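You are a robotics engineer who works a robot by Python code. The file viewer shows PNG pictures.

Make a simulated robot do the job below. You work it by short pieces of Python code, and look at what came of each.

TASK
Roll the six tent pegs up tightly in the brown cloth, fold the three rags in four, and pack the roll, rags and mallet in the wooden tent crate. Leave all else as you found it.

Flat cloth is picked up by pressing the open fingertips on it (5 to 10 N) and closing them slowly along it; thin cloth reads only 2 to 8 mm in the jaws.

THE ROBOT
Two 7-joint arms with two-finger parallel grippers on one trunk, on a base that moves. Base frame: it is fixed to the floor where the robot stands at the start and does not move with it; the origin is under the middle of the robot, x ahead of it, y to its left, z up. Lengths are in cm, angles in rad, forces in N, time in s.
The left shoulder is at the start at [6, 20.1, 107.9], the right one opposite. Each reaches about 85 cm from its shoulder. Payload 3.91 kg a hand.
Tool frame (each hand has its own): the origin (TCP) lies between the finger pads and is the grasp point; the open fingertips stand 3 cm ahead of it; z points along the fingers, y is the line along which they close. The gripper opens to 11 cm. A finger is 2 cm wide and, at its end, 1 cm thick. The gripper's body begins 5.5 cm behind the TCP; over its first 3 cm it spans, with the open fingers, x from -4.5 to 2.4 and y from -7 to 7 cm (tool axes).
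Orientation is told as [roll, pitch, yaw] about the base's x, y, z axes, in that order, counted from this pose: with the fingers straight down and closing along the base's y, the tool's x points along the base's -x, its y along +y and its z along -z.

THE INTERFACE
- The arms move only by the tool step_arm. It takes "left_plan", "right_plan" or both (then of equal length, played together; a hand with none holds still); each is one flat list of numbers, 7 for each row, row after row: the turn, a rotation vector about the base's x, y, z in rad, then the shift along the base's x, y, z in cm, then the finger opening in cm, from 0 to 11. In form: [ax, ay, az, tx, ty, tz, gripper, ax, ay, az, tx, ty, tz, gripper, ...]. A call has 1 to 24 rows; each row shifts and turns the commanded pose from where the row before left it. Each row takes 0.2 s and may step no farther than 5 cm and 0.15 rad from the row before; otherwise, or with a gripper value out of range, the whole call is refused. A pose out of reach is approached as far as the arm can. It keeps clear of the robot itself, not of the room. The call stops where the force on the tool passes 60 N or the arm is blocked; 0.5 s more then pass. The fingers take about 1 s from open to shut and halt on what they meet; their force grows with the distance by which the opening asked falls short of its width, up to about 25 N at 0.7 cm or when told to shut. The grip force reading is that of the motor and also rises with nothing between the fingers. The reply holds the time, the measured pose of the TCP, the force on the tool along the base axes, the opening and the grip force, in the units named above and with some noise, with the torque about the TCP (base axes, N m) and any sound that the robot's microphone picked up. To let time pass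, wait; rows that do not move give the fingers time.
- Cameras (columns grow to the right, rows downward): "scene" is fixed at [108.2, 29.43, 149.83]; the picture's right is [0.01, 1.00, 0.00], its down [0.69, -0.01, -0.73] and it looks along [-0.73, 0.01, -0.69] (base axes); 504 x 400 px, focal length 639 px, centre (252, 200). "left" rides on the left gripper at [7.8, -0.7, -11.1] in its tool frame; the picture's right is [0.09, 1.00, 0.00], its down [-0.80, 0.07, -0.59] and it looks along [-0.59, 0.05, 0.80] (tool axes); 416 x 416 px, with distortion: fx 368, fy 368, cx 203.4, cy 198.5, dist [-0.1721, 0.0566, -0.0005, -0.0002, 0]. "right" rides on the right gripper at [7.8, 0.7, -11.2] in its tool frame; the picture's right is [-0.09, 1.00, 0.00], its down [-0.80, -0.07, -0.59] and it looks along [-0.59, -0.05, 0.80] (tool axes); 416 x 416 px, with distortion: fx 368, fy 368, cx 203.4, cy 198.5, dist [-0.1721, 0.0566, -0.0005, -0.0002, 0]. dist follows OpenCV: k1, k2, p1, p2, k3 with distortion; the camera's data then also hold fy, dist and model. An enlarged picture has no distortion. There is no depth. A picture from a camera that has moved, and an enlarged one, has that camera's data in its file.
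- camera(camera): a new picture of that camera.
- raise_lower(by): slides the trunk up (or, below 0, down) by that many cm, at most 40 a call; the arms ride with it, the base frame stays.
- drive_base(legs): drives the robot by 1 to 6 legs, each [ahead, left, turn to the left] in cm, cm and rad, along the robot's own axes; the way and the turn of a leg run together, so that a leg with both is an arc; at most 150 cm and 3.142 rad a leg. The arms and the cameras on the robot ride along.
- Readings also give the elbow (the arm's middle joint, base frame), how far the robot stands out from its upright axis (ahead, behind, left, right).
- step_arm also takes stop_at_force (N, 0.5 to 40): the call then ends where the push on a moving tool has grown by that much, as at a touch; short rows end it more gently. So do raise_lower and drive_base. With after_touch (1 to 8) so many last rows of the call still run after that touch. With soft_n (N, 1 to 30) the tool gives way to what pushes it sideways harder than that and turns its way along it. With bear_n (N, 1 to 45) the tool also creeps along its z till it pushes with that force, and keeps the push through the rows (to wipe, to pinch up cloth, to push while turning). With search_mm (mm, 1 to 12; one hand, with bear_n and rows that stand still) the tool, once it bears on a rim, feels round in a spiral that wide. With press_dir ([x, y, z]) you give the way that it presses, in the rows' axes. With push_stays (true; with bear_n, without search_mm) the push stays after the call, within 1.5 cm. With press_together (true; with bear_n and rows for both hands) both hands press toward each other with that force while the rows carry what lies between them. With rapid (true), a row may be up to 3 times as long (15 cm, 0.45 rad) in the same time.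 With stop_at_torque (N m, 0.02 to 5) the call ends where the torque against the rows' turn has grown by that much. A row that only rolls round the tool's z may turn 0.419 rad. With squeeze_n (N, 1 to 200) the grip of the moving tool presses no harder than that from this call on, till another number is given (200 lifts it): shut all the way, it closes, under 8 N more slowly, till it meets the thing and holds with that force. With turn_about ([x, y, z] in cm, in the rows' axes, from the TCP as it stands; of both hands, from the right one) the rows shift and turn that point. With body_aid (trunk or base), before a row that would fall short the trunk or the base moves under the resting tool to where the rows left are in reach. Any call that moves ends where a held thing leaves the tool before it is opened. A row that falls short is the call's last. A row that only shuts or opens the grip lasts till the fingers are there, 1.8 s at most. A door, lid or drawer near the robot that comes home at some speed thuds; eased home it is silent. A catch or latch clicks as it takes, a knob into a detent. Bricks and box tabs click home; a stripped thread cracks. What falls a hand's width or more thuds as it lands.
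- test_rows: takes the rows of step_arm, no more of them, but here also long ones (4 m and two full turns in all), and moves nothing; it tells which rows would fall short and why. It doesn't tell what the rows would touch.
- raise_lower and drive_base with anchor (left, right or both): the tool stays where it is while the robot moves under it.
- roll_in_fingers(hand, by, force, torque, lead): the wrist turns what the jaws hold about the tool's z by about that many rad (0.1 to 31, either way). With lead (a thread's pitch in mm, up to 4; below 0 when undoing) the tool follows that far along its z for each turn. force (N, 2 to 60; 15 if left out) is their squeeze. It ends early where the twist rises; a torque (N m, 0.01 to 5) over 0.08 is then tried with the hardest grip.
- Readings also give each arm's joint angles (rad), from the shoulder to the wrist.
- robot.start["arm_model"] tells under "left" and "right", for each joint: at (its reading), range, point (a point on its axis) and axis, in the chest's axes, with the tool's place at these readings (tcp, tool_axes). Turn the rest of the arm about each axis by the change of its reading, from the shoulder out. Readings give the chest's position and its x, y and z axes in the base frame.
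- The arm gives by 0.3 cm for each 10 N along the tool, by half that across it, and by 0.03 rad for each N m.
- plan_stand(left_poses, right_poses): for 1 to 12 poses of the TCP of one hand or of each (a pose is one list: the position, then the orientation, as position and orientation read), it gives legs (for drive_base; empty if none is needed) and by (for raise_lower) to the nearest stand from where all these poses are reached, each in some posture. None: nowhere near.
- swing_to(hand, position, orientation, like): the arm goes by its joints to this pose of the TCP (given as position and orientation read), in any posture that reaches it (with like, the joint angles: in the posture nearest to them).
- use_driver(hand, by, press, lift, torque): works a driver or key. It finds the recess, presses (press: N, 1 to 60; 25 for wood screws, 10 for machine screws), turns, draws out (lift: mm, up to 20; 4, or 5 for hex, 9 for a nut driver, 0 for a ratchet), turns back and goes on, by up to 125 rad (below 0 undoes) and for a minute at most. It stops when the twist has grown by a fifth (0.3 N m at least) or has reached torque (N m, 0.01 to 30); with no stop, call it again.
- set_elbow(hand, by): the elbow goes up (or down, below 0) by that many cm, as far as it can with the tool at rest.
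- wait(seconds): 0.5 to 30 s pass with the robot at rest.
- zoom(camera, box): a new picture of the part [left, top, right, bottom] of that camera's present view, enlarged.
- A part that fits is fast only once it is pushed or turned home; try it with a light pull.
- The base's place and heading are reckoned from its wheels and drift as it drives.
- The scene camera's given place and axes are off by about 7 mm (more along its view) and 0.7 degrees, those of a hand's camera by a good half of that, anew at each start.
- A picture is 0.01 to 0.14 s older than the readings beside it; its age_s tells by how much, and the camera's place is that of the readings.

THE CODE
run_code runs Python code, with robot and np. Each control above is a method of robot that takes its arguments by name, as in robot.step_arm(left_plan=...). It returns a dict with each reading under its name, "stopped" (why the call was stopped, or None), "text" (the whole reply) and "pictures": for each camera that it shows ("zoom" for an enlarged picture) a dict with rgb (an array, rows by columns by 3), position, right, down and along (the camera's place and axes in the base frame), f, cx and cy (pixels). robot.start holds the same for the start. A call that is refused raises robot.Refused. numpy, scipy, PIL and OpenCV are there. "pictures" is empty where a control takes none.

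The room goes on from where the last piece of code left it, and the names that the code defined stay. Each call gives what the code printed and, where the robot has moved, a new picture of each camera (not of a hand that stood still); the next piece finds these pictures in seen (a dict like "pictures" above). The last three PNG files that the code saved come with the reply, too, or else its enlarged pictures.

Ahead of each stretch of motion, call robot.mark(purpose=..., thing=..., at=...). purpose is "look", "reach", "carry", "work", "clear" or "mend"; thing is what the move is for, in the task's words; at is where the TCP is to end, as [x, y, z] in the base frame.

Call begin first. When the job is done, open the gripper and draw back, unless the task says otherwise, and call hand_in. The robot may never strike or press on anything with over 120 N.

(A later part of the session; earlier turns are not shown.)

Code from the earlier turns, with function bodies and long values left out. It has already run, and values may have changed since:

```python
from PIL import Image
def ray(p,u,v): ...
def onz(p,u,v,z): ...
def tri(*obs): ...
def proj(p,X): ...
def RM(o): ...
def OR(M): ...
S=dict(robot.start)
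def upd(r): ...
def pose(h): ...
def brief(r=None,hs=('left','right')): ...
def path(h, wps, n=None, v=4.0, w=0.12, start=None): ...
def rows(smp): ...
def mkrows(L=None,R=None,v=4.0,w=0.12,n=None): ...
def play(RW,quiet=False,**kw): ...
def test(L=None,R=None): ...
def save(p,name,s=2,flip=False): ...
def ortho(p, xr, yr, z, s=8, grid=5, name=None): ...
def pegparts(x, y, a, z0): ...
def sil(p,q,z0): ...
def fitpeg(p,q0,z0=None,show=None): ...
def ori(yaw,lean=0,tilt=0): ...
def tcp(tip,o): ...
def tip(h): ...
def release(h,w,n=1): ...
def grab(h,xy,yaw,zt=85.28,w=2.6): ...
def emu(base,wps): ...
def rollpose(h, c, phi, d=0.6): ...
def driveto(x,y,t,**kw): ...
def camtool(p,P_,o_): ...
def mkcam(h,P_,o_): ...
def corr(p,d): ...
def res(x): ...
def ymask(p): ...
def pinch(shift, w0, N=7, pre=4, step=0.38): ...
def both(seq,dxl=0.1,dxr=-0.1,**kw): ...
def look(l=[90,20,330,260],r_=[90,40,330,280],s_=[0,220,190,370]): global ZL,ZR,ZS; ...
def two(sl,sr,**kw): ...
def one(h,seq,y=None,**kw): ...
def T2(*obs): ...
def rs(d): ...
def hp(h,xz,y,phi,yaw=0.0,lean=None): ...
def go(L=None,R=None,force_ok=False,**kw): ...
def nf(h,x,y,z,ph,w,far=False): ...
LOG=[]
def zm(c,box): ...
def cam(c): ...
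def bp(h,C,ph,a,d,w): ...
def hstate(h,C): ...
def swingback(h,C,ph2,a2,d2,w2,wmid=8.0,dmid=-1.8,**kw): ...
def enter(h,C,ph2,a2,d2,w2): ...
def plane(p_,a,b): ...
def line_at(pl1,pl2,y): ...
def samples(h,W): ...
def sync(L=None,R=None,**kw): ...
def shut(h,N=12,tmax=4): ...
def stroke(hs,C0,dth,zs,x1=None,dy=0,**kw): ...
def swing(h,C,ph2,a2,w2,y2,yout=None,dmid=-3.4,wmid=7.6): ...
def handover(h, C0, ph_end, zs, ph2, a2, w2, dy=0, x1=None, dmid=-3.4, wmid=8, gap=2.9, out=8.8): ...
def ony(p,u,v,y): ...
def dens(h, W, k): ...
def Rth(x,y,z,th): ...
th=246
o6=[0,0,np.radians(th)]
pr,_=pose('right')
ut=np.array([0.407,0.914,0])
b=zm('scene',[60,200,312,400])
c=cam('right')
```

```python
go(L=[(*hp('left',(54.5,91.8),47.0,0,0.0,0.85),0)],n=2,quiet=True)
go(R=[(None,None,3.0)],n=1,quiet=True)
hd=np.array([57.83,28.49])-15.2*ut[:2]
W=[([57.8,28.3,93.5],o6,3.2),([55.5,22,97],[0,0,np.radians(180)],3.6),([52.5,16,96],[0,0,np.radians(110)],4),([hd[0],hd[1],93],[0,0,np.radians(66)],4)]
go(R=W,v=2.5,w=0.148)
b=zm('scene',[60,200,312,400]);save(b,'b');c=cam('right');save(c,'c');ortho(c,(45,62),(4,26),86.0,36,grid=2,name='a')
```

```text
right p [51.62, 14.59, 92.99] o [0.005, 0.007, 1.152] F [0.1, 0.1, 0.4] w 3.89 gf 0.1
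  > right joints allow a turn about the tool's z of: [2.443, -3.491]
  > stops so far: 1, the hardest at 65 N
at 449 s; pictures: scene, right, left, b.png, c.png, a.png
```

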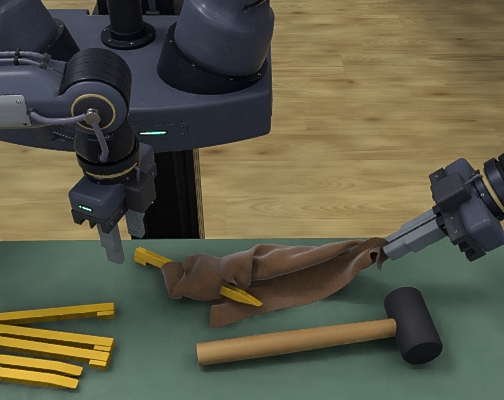

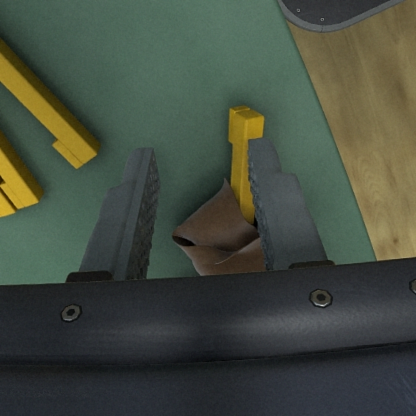

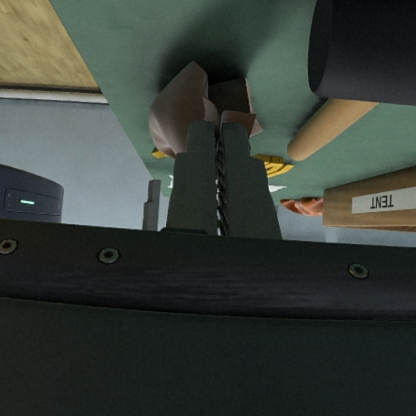

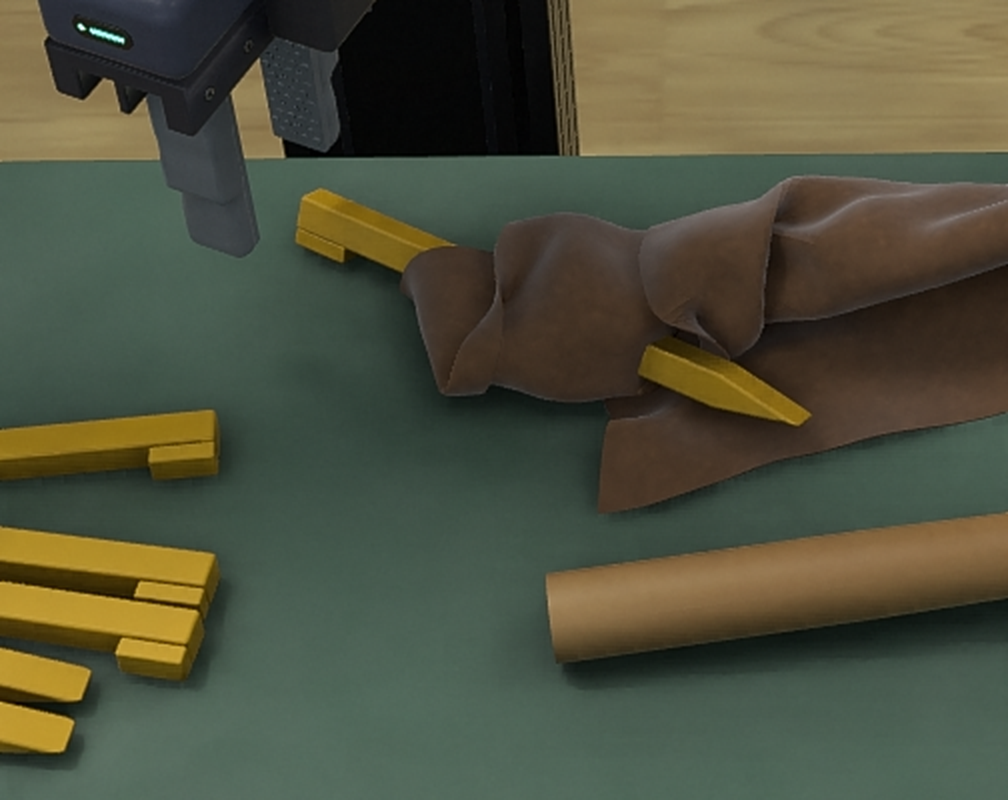

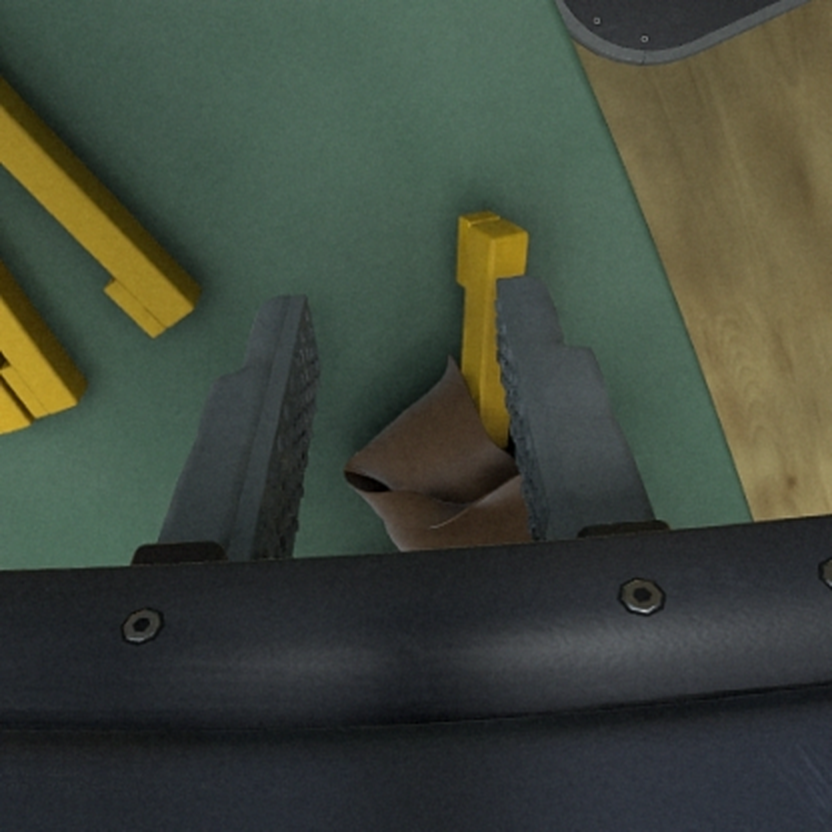

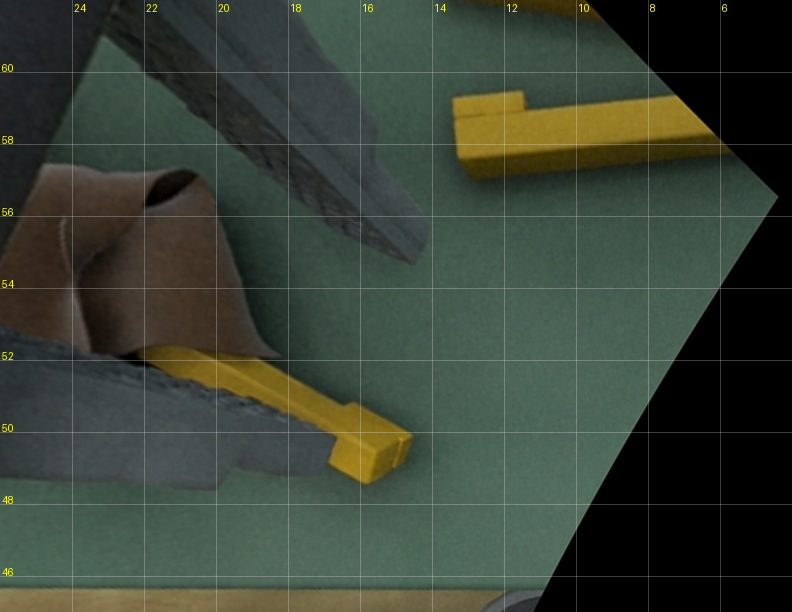

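```python
p0=onz(c,500/2,232/2,86.6);p1=onz(b,805/2,418/2,85.6);print(p0,p1)
u=(p1-p0)[:2];u/=np.linalg.norm(u);print(u,np.degrees(np.arctan2(u[1],u[0])))
g_=np.array([49.95,16.1]);yw=np.arctan2(u[1],u[0])
go(R=[([*g_,90.5],[0,0,yw],3.6),([*g_,88.4],[0,0,yw],3.6)],v=1.5,quiet=True)
go(R=[(None,None,0)],n=1)
if 0.9<S['right_gripper_width']<2.1:
    r=go(R=[([*(g_-1.5*u),89.2],[0,0,yw],0),([*(g_-5*u),90.2],[0,0,yw],0)],L=[(*hp('left',(55.2,92.2),49.0,0,0.0,0.85),0),(*hp('left',(57,94),57.0,0,0.0,0.85),0)],v=0.7,stop_at_force=5)
b=zm('scene',[60,170,350,400]);save(b,'b');c=cam('right');save(c,'c')
```

```text
[49.134 15.213 86.6  ] [57.786 31.877 85.6  ]
[0.461 0.888] 62.56076593465509
right p [50.0, 16.13, 88.5] o [-0.002, -0.009, 1.1] F [-0.1, -0.4, 5.7] w 1.1 gf 25.2
  > right joints allow a turn about the tool's z of: [2.443, -3.491]
  > stops so far: 1, the hardest at 65 N
left p [56.92, 59.29, 95.92] o [-0.003, -0.853, -1.566] F [-0.5, -0.3, -2.6] w 0.2 gf 25.2
right p [47.59, 11.76, 90.03] o [0.004, 0.005, 1.091] F [0.2, -0.3, -0.4] w 1.1 gf 25.3
  > left joints allow a turn about the tool's z of: [1.047, -5.76]
  > right joints allow a turn about the tool's z of: [2.443, -3.665]
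  > stops so far: 1, the hardest at 65 N
at 456 s; pictures: scene, right, left, b.png, c.png
```

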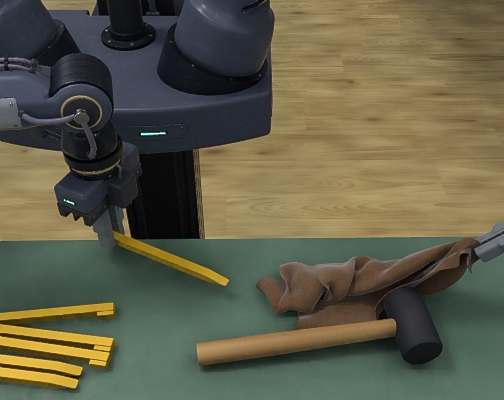

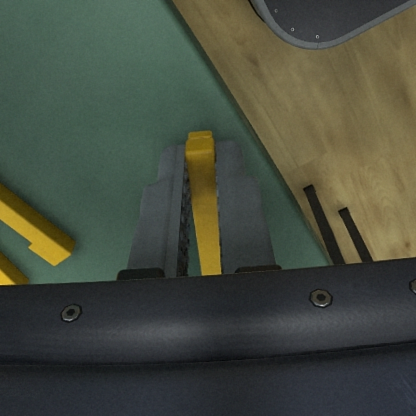

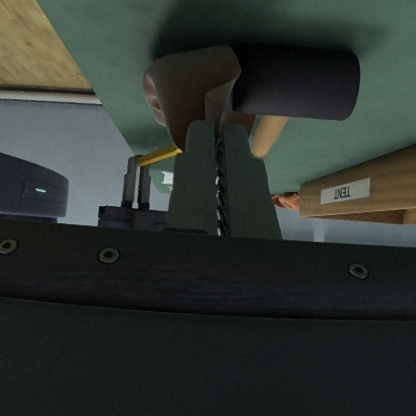

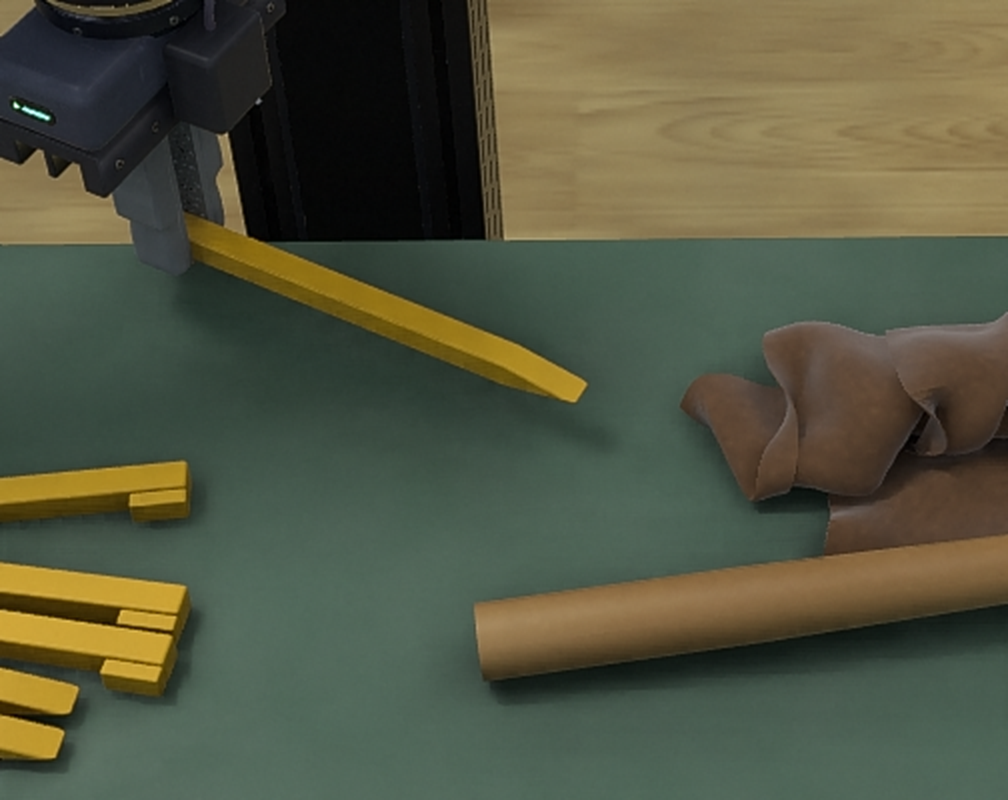

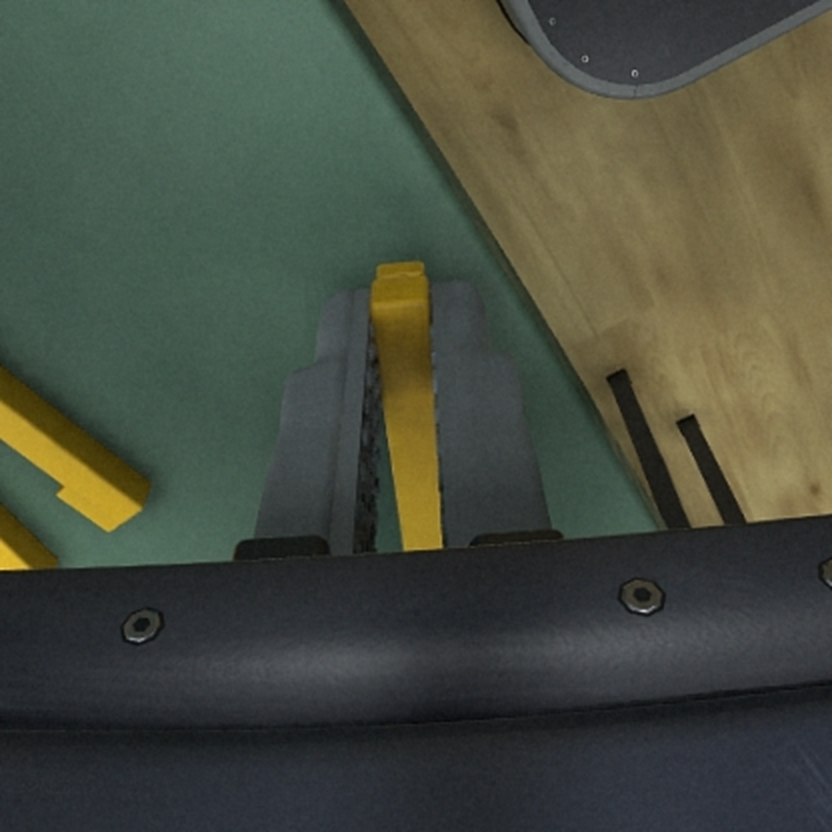

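```python
cands=[(i,c_,round(t_),np.round(p_['position'])) for i,(c_,t_,p_) in enumerate(LOG) if c_=='right' and 390<t_<408];print(cands)
Zp=LOG[cands[1][0]][2]
ortho(Zp,(52,72),(-12,17),86.3,36,grid=2,name='a');ortho(b,(52,72),(-2,17),86.3,36,grid=2,name='b')
```

```text
[(172, 'right', 392, array([ 55., -24., 117.])), (175, 'right', 392, array([ 55., -24., 117.])), (177, 'right', 392, array([ 55., -24., 117.])), (178, 'right', 399, array([ 63., -23.,  92.])), (179, 'right', 399, array([ 63., -23.,  92.])), (181, 'right', 406, array([ 72.,  -1., 111.]))]
at 456 s; pictures: a.png, b.png
```

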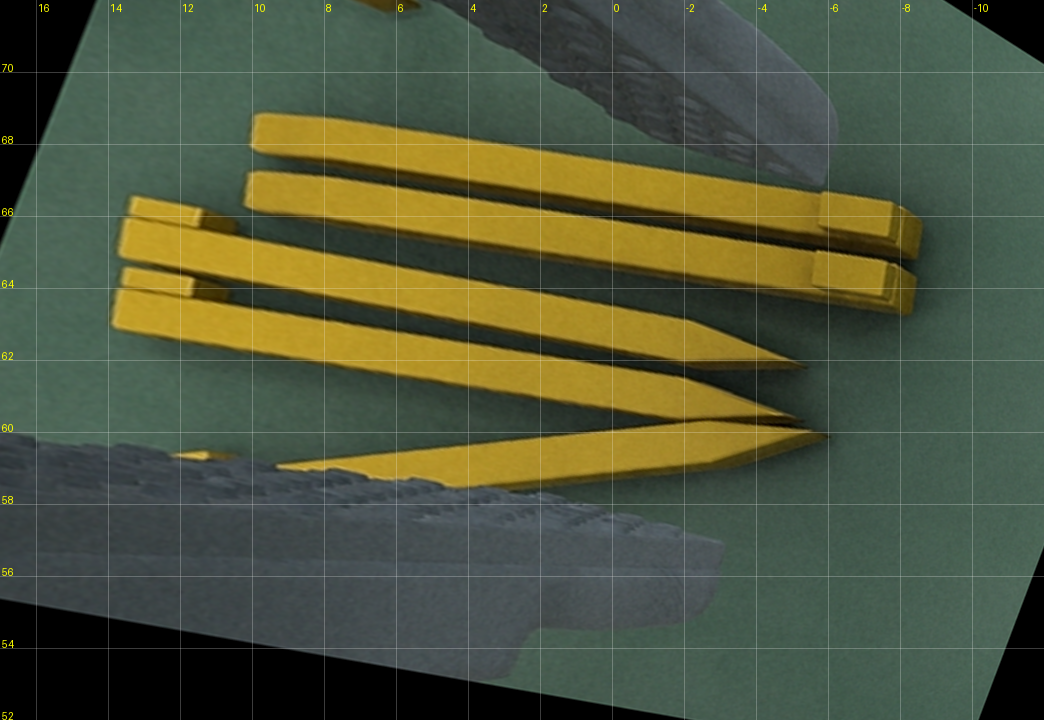

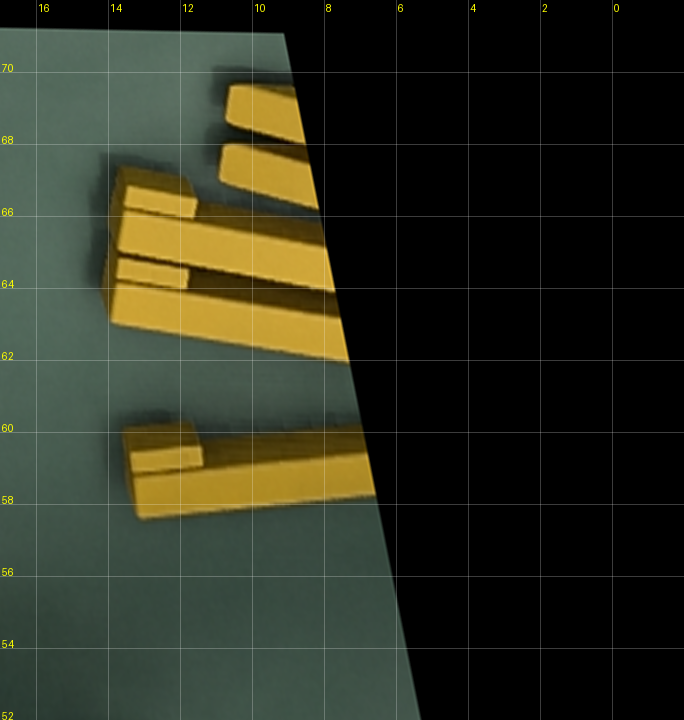

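```python
robot.mark(purpose='mend',thing='tent pegs (stack them neatly)',at=[55,-5.3,88.7])
WL=[(*hp('left',(58,104),52,0,0,0.95),0),(*hp('left',(60,116),42,0,0,1.1),0),(*hp('left',(61,126),33,0,0,1.25),0)]
WR=[(*hp('right',(49.5,89.5),5,0.15,-0.3,0),0),(*hp('right',(52.3,89.0),-3,0.45,-0.05,0),0),(*hp('right',(53.2,86.7),-5.3,0.6,0,0),0)]
RW={'left':dens('left',WL,5),'right':dens('right',WR,5)}
t=robot.test_rows(**{x+'_plan':[float(v) for row in rw for v in row] for x,rw in RW.items()})['text'];print(t)
if 'every row is in reach' in t:
    play(RW,quiet=True)
    r=go(R=[(*hp('right',(53.2,86.0),-5.3,0.6,0,0),0)],v=0.25,stop_at_force=3)
    t=tip('right');print(t)
    go(R=[(*hp('right',(t[0]-0.45,t[2]+0.4),-5.3,0.6,0,0),2.3)],n=2,quiet=True)
    go(R=[(*hp('right',(t[0]+1.2,t[2]+1.8),-5.3,0.55,0,0),2.8),(*hp('right',(56.5,91),-2,0.2,0.04,0),3.2),(*hp('right',(58.9,92),4.8,0,0.088,0),3.2)],v=1.8)
    c=cam('right');ortho(c,(48,72),(-12,17),86.3,36,grid=2,name='a');b=zm('scene',[0,0,504,400]);save(b,'b')
```

```text
every row is in reach
right p [54.94, -5.36, 88.48] o [0.602, -0.002, 1.569] F [0.1, -0.6, 0.2] w 1.1 gf 25.3
  > right joints allow a turn about the tool's z of: [5.236, -2.269]
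  > stops so far: 1, the hardest at 65 N
[53.241 -5.352 86.007]
right p [58.84, 4.9, 94.98] o [0.002, 0.005, 1.662] F [0.0, -0.2, 0.2] w 3.19 gf 0.1
  > right joints allow a turn about the tool's z of: [5.236, -2.618]
  > stops so far: 1, the hardest at 65 N
at 464 s; pictures: scene, right, left, a.png, b.png
```

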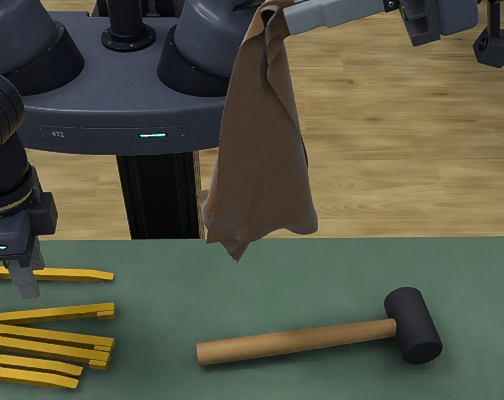

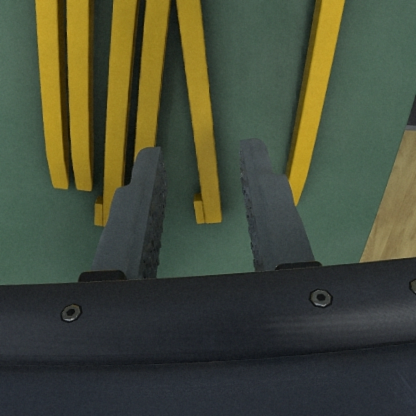

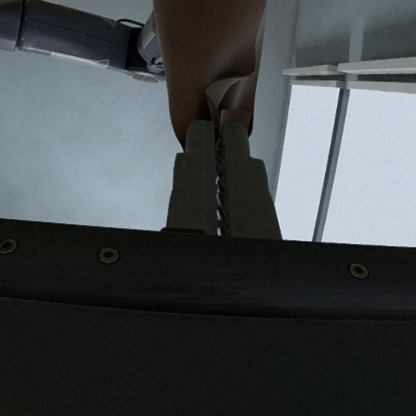

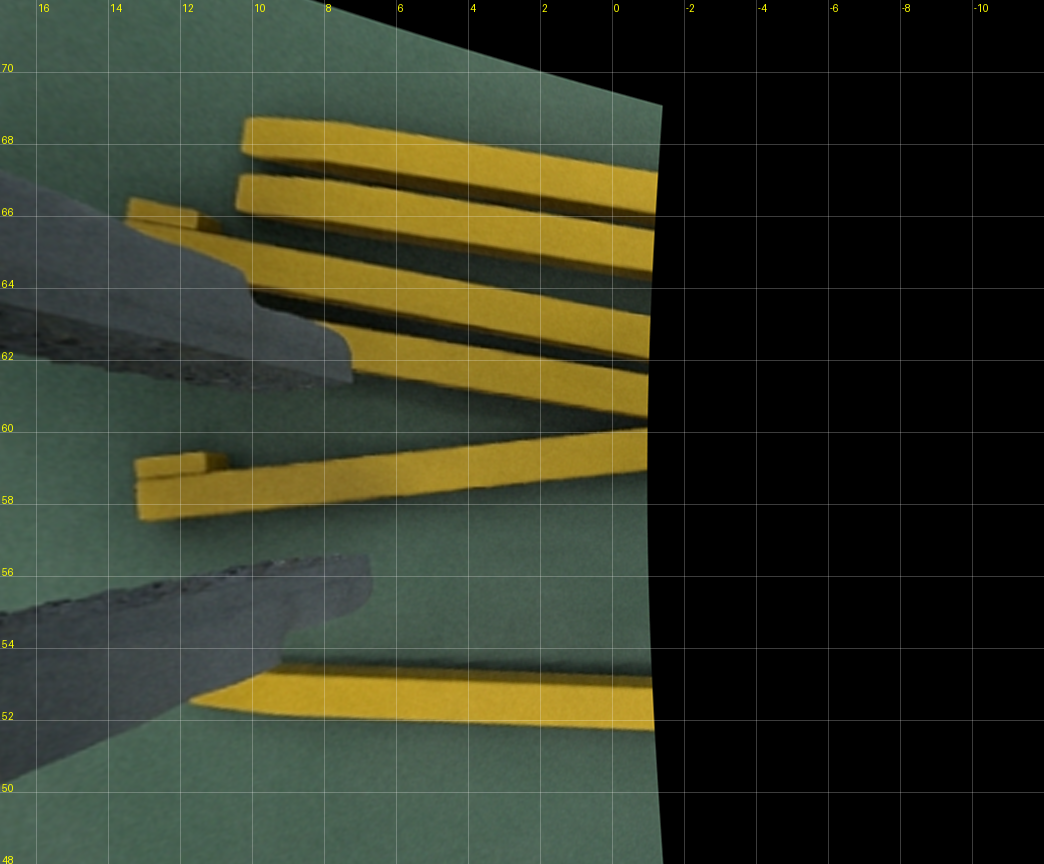

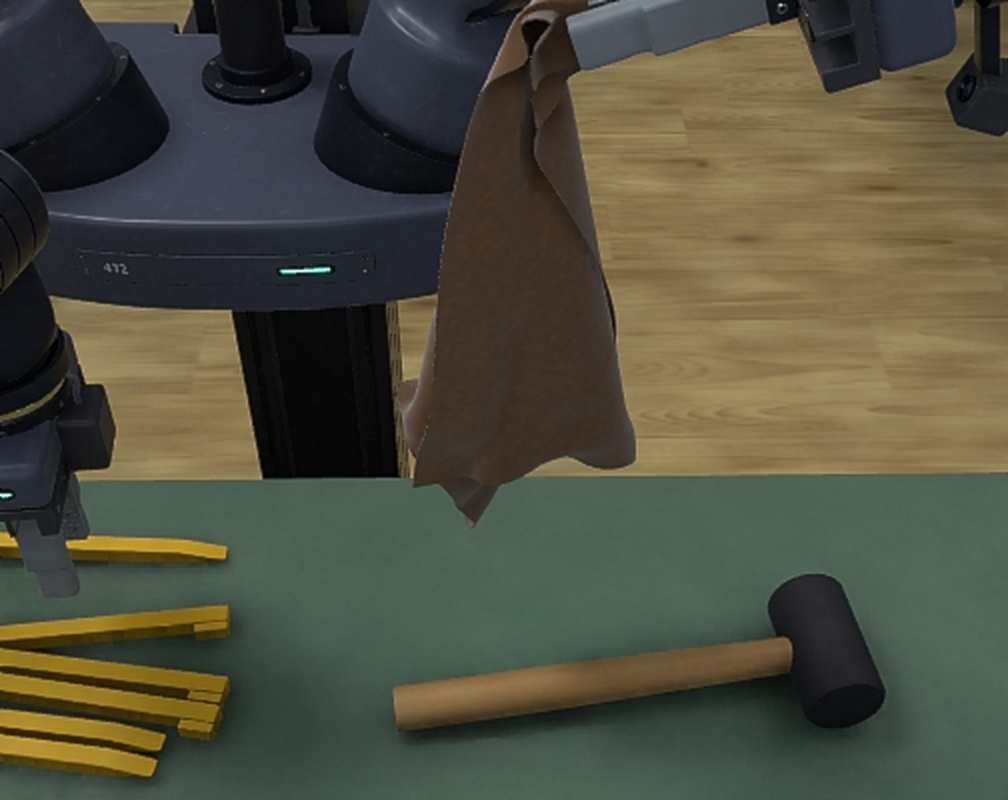

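```python
b=zm('scene',[180,170,330,290]);im=np.clip(b['rgb']/255*1.5,0,1)**0.8;Image.fromarray((im*255).astype('u1')).resize((1008,800),Image.LANCZOS).save('b.png')
save(zm('scene',[0,250,126,350]),'a')
def onx(p,u,v,x):
    o,d=ray(p,u,v);return o+d*(x-o[0])/d[0]
full=LOG[-3][2]
for uv in[(472,525),(415,485),(630,465),(402,385)]: print(uv,[np.round(onx(full,uv[0]/2,uv[1]/2,x),1) for x in (56,61,66)])
save(zm('left',[100,0,320,220]),'c')
```

```text
(472, 525) [array([56. , 28.8, 91.7]), array([61. , 28.8, 97.3]), array([ 66. ,  28.9, 102.9])]
(415, 485) [array([56. , 25.4, 95.3]), array([ 61. ,  25.8, 100.6]), array([ 66. ,  26.2, 105.9])]
(630, 465) [array([56. , 38.1, 96.8]), array([ 61. ,  37.3, 101.9]), array([ 66. ,  36.5, 107.1])]
(402, 385) [array([ 56. ,  25.1, 103.3]), array([ 61. ,  25.5, 107.9]), array([ 66. ,  25.9, 112.4])]
at 464 s; pictures: b.png, a.png, c.png
```

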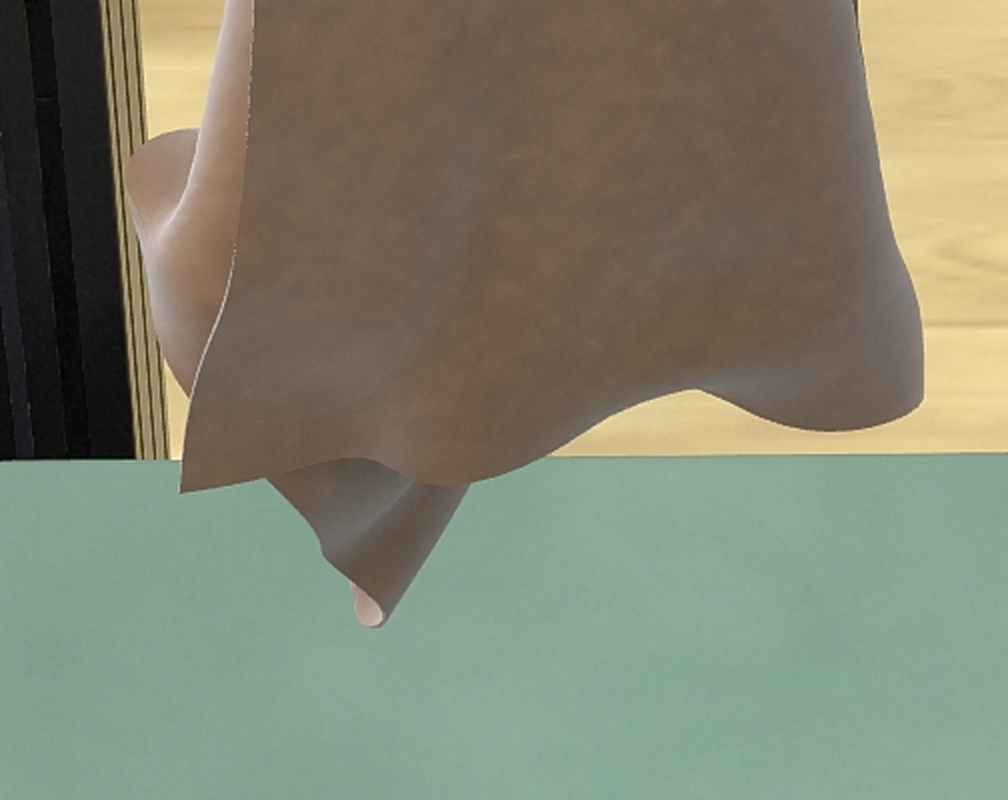

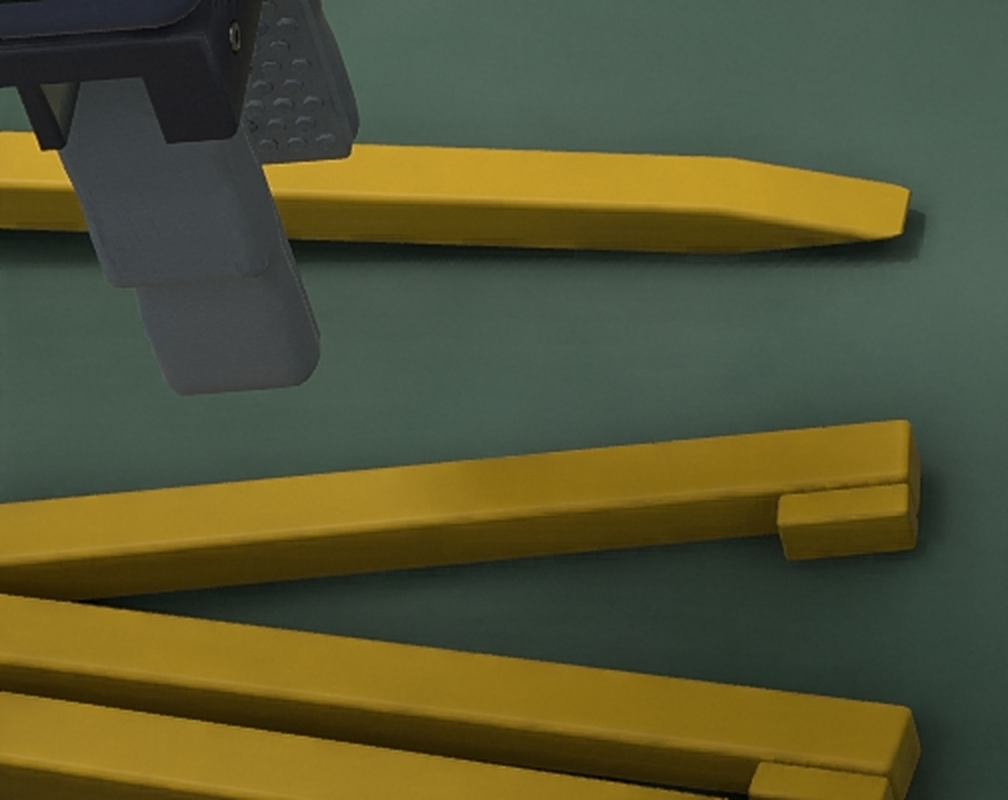

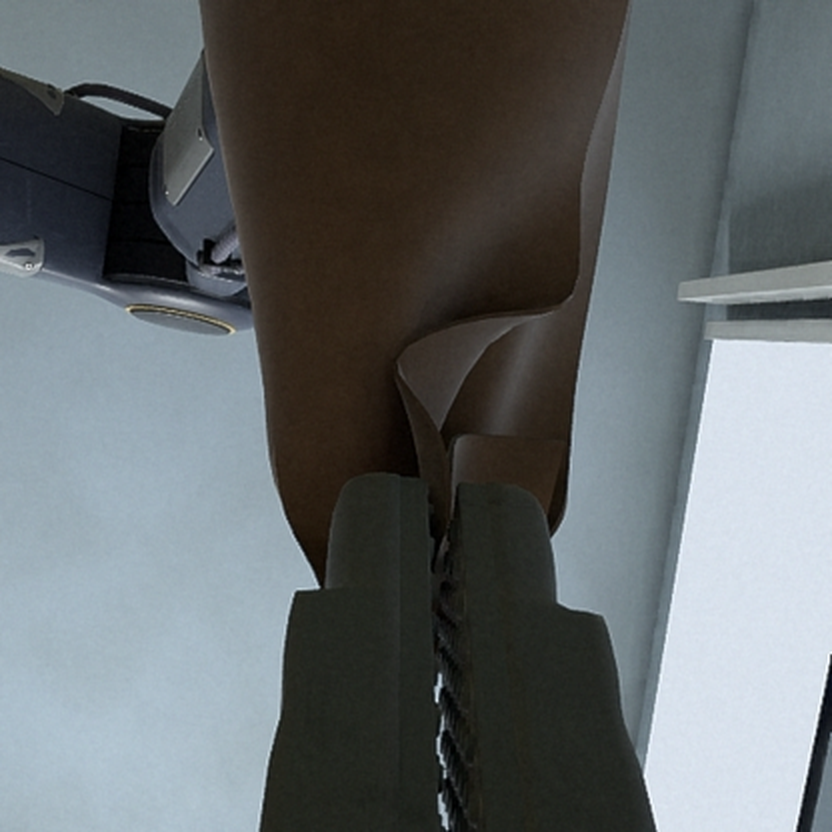

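```python
robot.mark(purpose='mend',thing='tent pegs (stack them neatly)',at=[70,4,88.4])
y1=np.pi/2+0.088
go(R=[([58.78,6.2,90.5],[0,0,y1],2.0),([58.78,6.2,88.35],[0,0,y1],2.0)],v=1.6,quiet=True)
go(R=[(None,None,0)],n=1,quiet=True);print(S['right_gripper_width'],S['right_contact_force'])
y2=np.pi/2-0.152
# P5 centre line: through (67.0,1.0), direction (0.151,0.988); P1's grip is 7.1 from its head, so 1.4 beyond its centre of mass
e=np.array([0.151,0.988]);n_=np.array([0.988,-0.151]);com5=np.array([65.55,-8.6])+8.5*e
tg=com5+1.4*e+2.75*n_;print(com5,tg)
if 0.9<S['right_gripper_width']<1.4:
    go(R=[([59.5,6,91.5],[0,0,y1-0.03],0),([tg[0]-1,tg[1],91.5],[0,0,y2],0),([*tg,89.5],[0,0,y2],0),([*tg,88.42],[0,0,y2],0)],v=2.0,quiet=True)
    go(R=[(None,None,1.8)],n=1,quiet=True)
    y3=np.pi/2-0.175
    go(R=[([*tg,91.5],[0,0,y2],1.8),([66,9,93],[0,0,y3],4),([64.6,12.7,92],[0,0,y3],5.0)],v=2.4)
    c=cam('right');ortho(c,(54,78),(-2,22),86.3,36,grid=2,name='a')
```

```text
1.1 [0.1, 0.2, 0.4]
[66.834 -0.202] [69.762  0.766]
right p [64.59, 12.66, 91.99] o [-0.004, 0.004, 1.398] F [0.2, -0.1, 0.3] w 4.96 gf 0.2
  > right joints allow a turn about the tool's z of: [3.142, -2.793]
  > stops so far: 1, the hardest at 65 N
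at 471 s; pictures: scene, right, a.png
```

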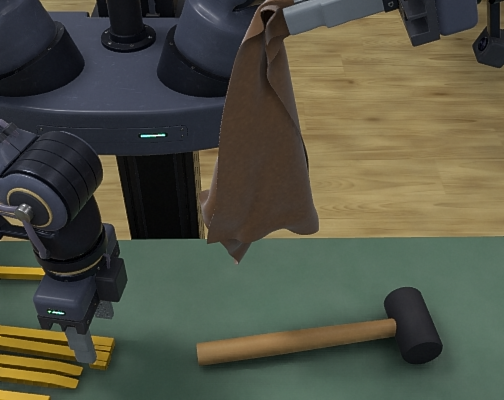

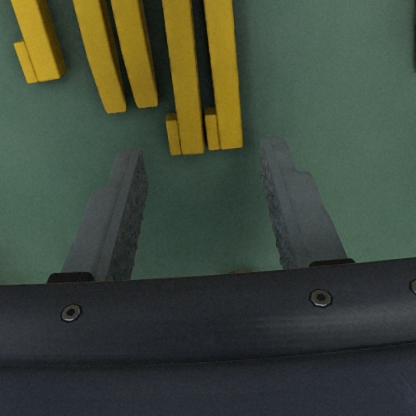

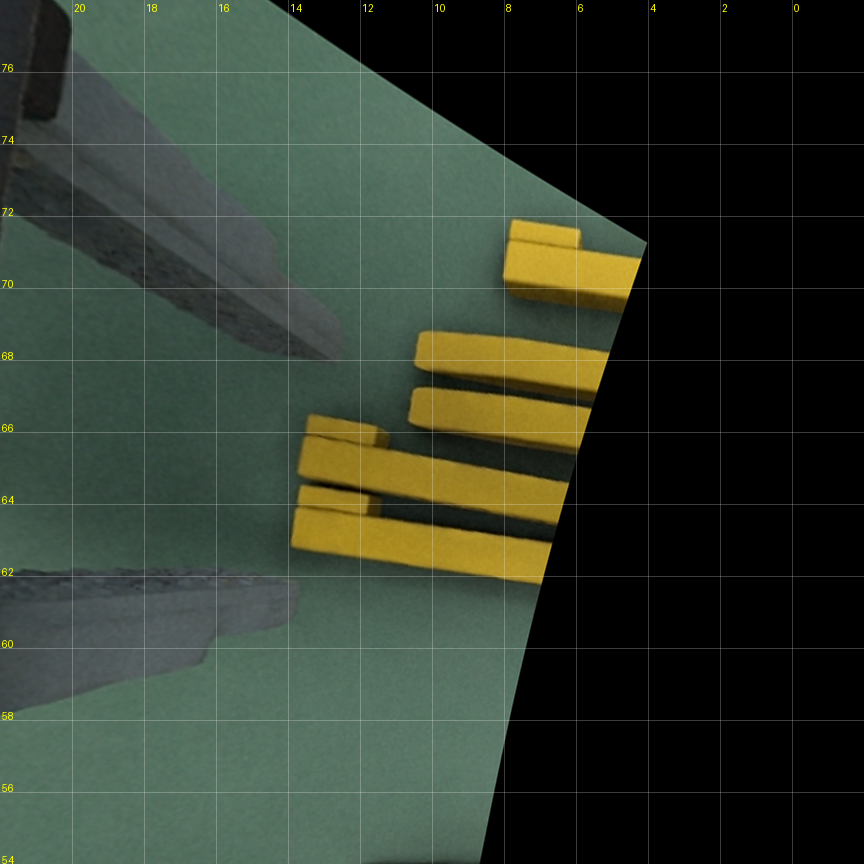

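```python
robot.mark(purpose='mend',thing='tent pegs (stack them neatly)',at=[57.8,10.5,88.4])
go(R=[([64.45,12.72,88.35],[0,0,y3],4.7)],v=1.3,quiet=True)
go(R=[(None,None,0)],n=1,quiet=True);print(S['right_gripper_width'],S['right_contact_force'])
if 3.0<S['right_gripper_width']<3.9:
    go(R=[([63.6,12.6,89.0],[0,0,y3+0.01],0),([58.2,10.6,89.0],[0,0,np.pi/2],0),([57.8,10.45,88.38],[0,0,np.pi/2],0)],v=1.4,quiet=True)
    go(R=[(None,None,4.4)],n=1,quiet=True)
    go(R=[([57.8,11.2,91],[0,0,np.pi/2],4.4),([59.0,13.2,91],[0,0,np.pi/2],0)],v=1.5)
    c=cam('right');ortho(c,(48,72),(-2,22),86.3,36,grid=2,name='a');b=zm('scene',[0,250,160,377]);ortho(b,(48,72),(-2,22),86.3,36,grid=2,name='b')
```

```text
3.48 [-0.1, 0.2, -0.2]
right p [58.98, 13.25, 91.01] o [0.003, 0.002, 1.573] F [0.5, -0.4, 0.3] w 0.0 gf 18.9
  > right joints allow a turn about the tool's z of: [3.142, -2.793]
  > stops so far: 1, the hardest at 65 N
at 482 s; pictures: scene, right, a.png, b.png
```

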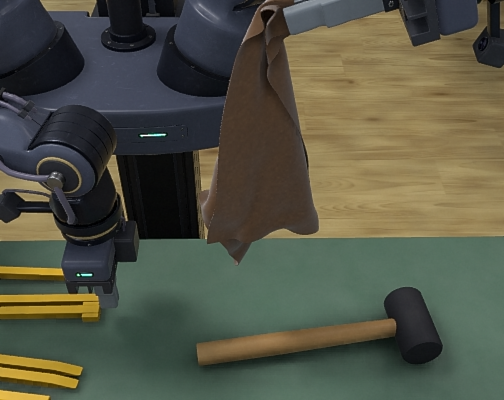

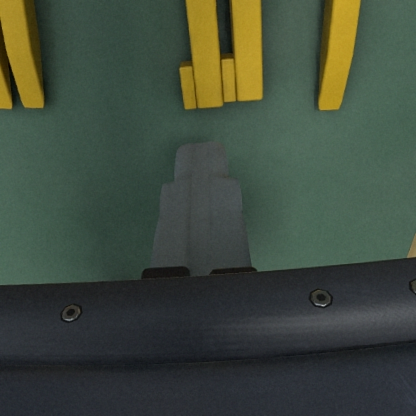

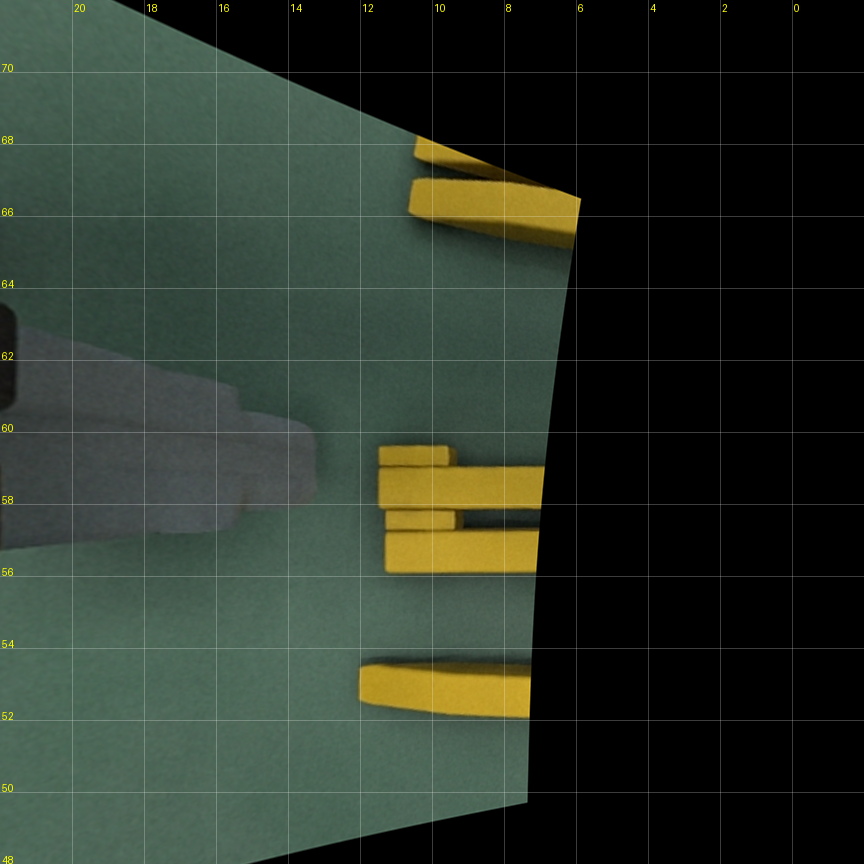

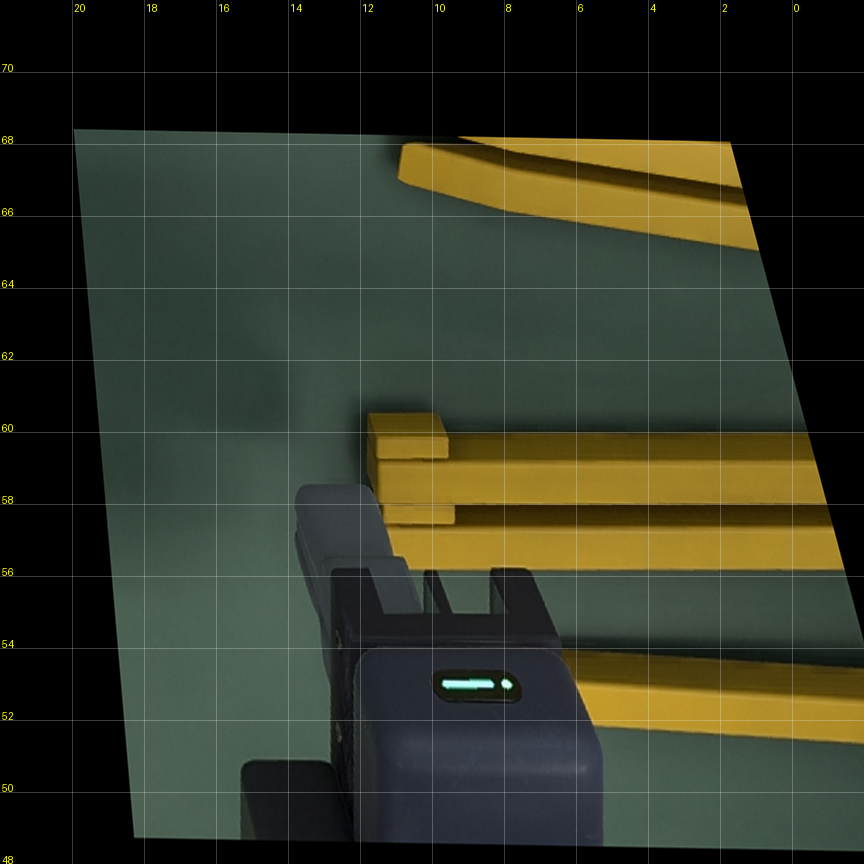

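```python
o9=[0,0,np.pi/2]
go(R=[([59.2,13.1,88.4],o9,0)],v=1.3,quiet=True)
go(R=[([59.2,10.08,88.4],o9,0)],v=0.5,quiet=True)
go(R=[([59.1,10.6,91],o9,3),([57.2,5,91.5],o9,9),([56.3,1.5,90.5],o9,10),([56.3,1.5,88.45],o9,10)],v=1.6,quiet=True)
go(R=[([56.7,1.5,88.55],o9,10),([57.9,1.5,89.7],o9,10)],v=0.3)
c=cam('right');save(c,'c');b=zm('scene',[0,250,160,377]);save(b,'b')
```

```text
right p [57.91, 1.48, 89.72] o [-0.002, 0.002, 1.573] F [-0.1, 0.2, 0.2] w 10.03 gf 0.0
  > right joints allow a turn about the tool's z of: [3.316, -2.618]
  > stops so far: 1, the hardest at 65 N
at 488 s; pictures: scene, right, c.png, b.png
```

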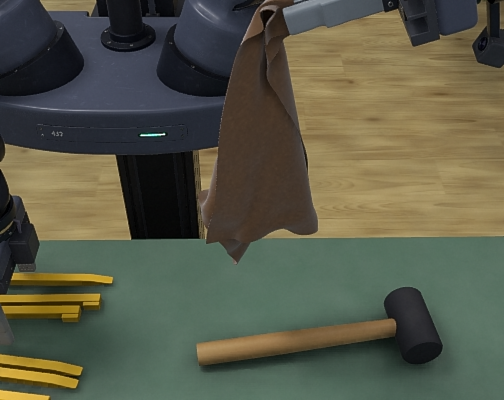

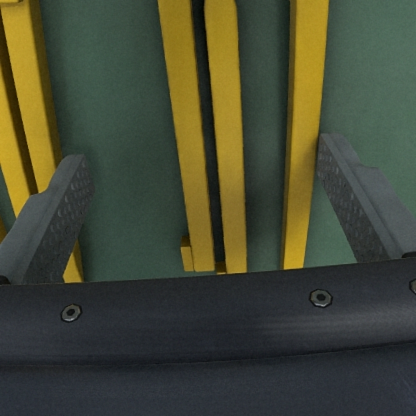

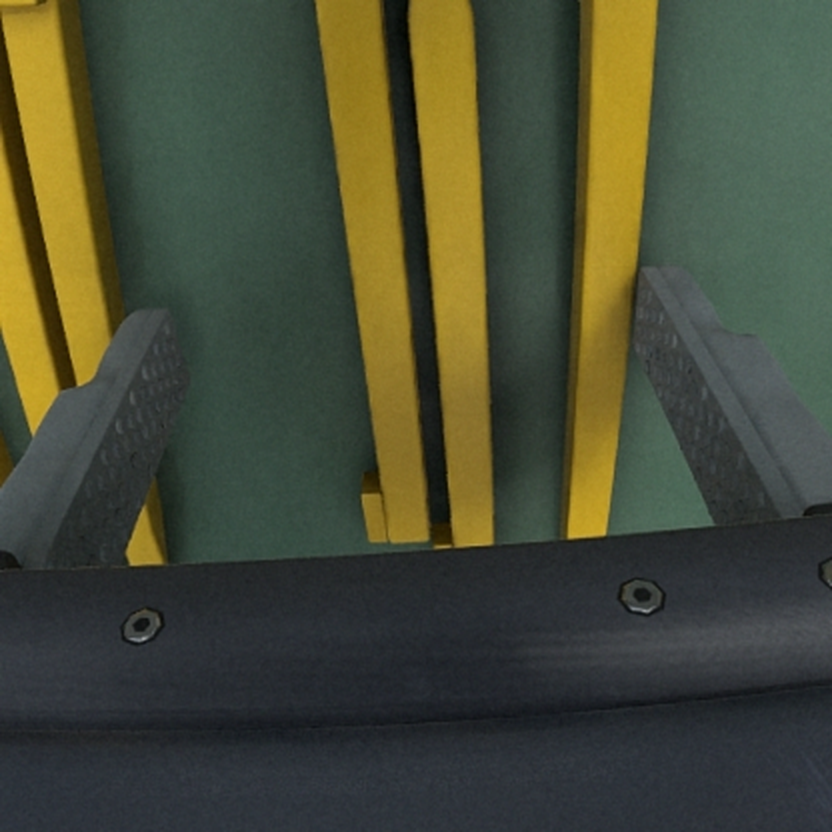

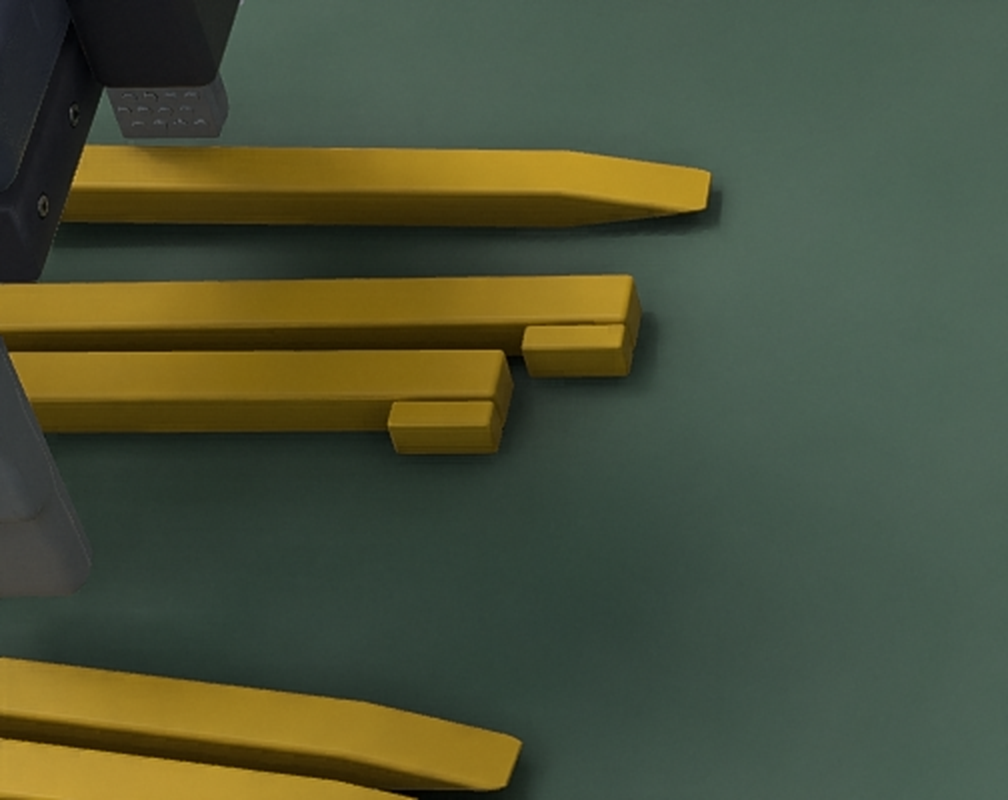

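```python
print(onz(c,640/2,270/2,86.6),onz(c,585/2,270/2,86.6))
go(R=[([56.9,1.8,89.7],o9,9.8),([56.8,1.8,88.3],o9,9.6)],v=1.0,quiet=True)
go(R=[(None,None,3.2)],n=6,quiet=True);print(S['right_gripper_width'],S['right_grasp_force'],S['right_contact_force'])
go(R=[(None,None,4.6)],n=1,quiet=True)
mid=com5+0.55*n_;print(mid)
go(R=[([56.8,1.8,91.5],o9,5),([63,0.5,94],[0,0,1.5],7),([*mid,93.5],[0,0,y2],7.2)],v=2.2)
c=cam('right');ortho(c,(52,76),(-10,14),86.3,36,grid=2,name='a');b=zm('scene',[0,250,160,377]);save(b,'b')
```

```text
[52.775  0.709 86.6  ] [53.976  0.621 86.6  ]
3.54 7.6 [-0.1, 0.1, 2.3]
[67.377 -0.285]
right p [67.46, -0.3, 93.53] o [0.002, -0.003, 1.421] F [-0.2, 0.0, 0.4] w 7.31 gf 0.1
  > right joints allow a turn about the tool's z of: [3.491, -2.443]
  > stops so far: 1, the hardest at 65 N
at 495 s; pictures: scene, right, a.png, b.png
```

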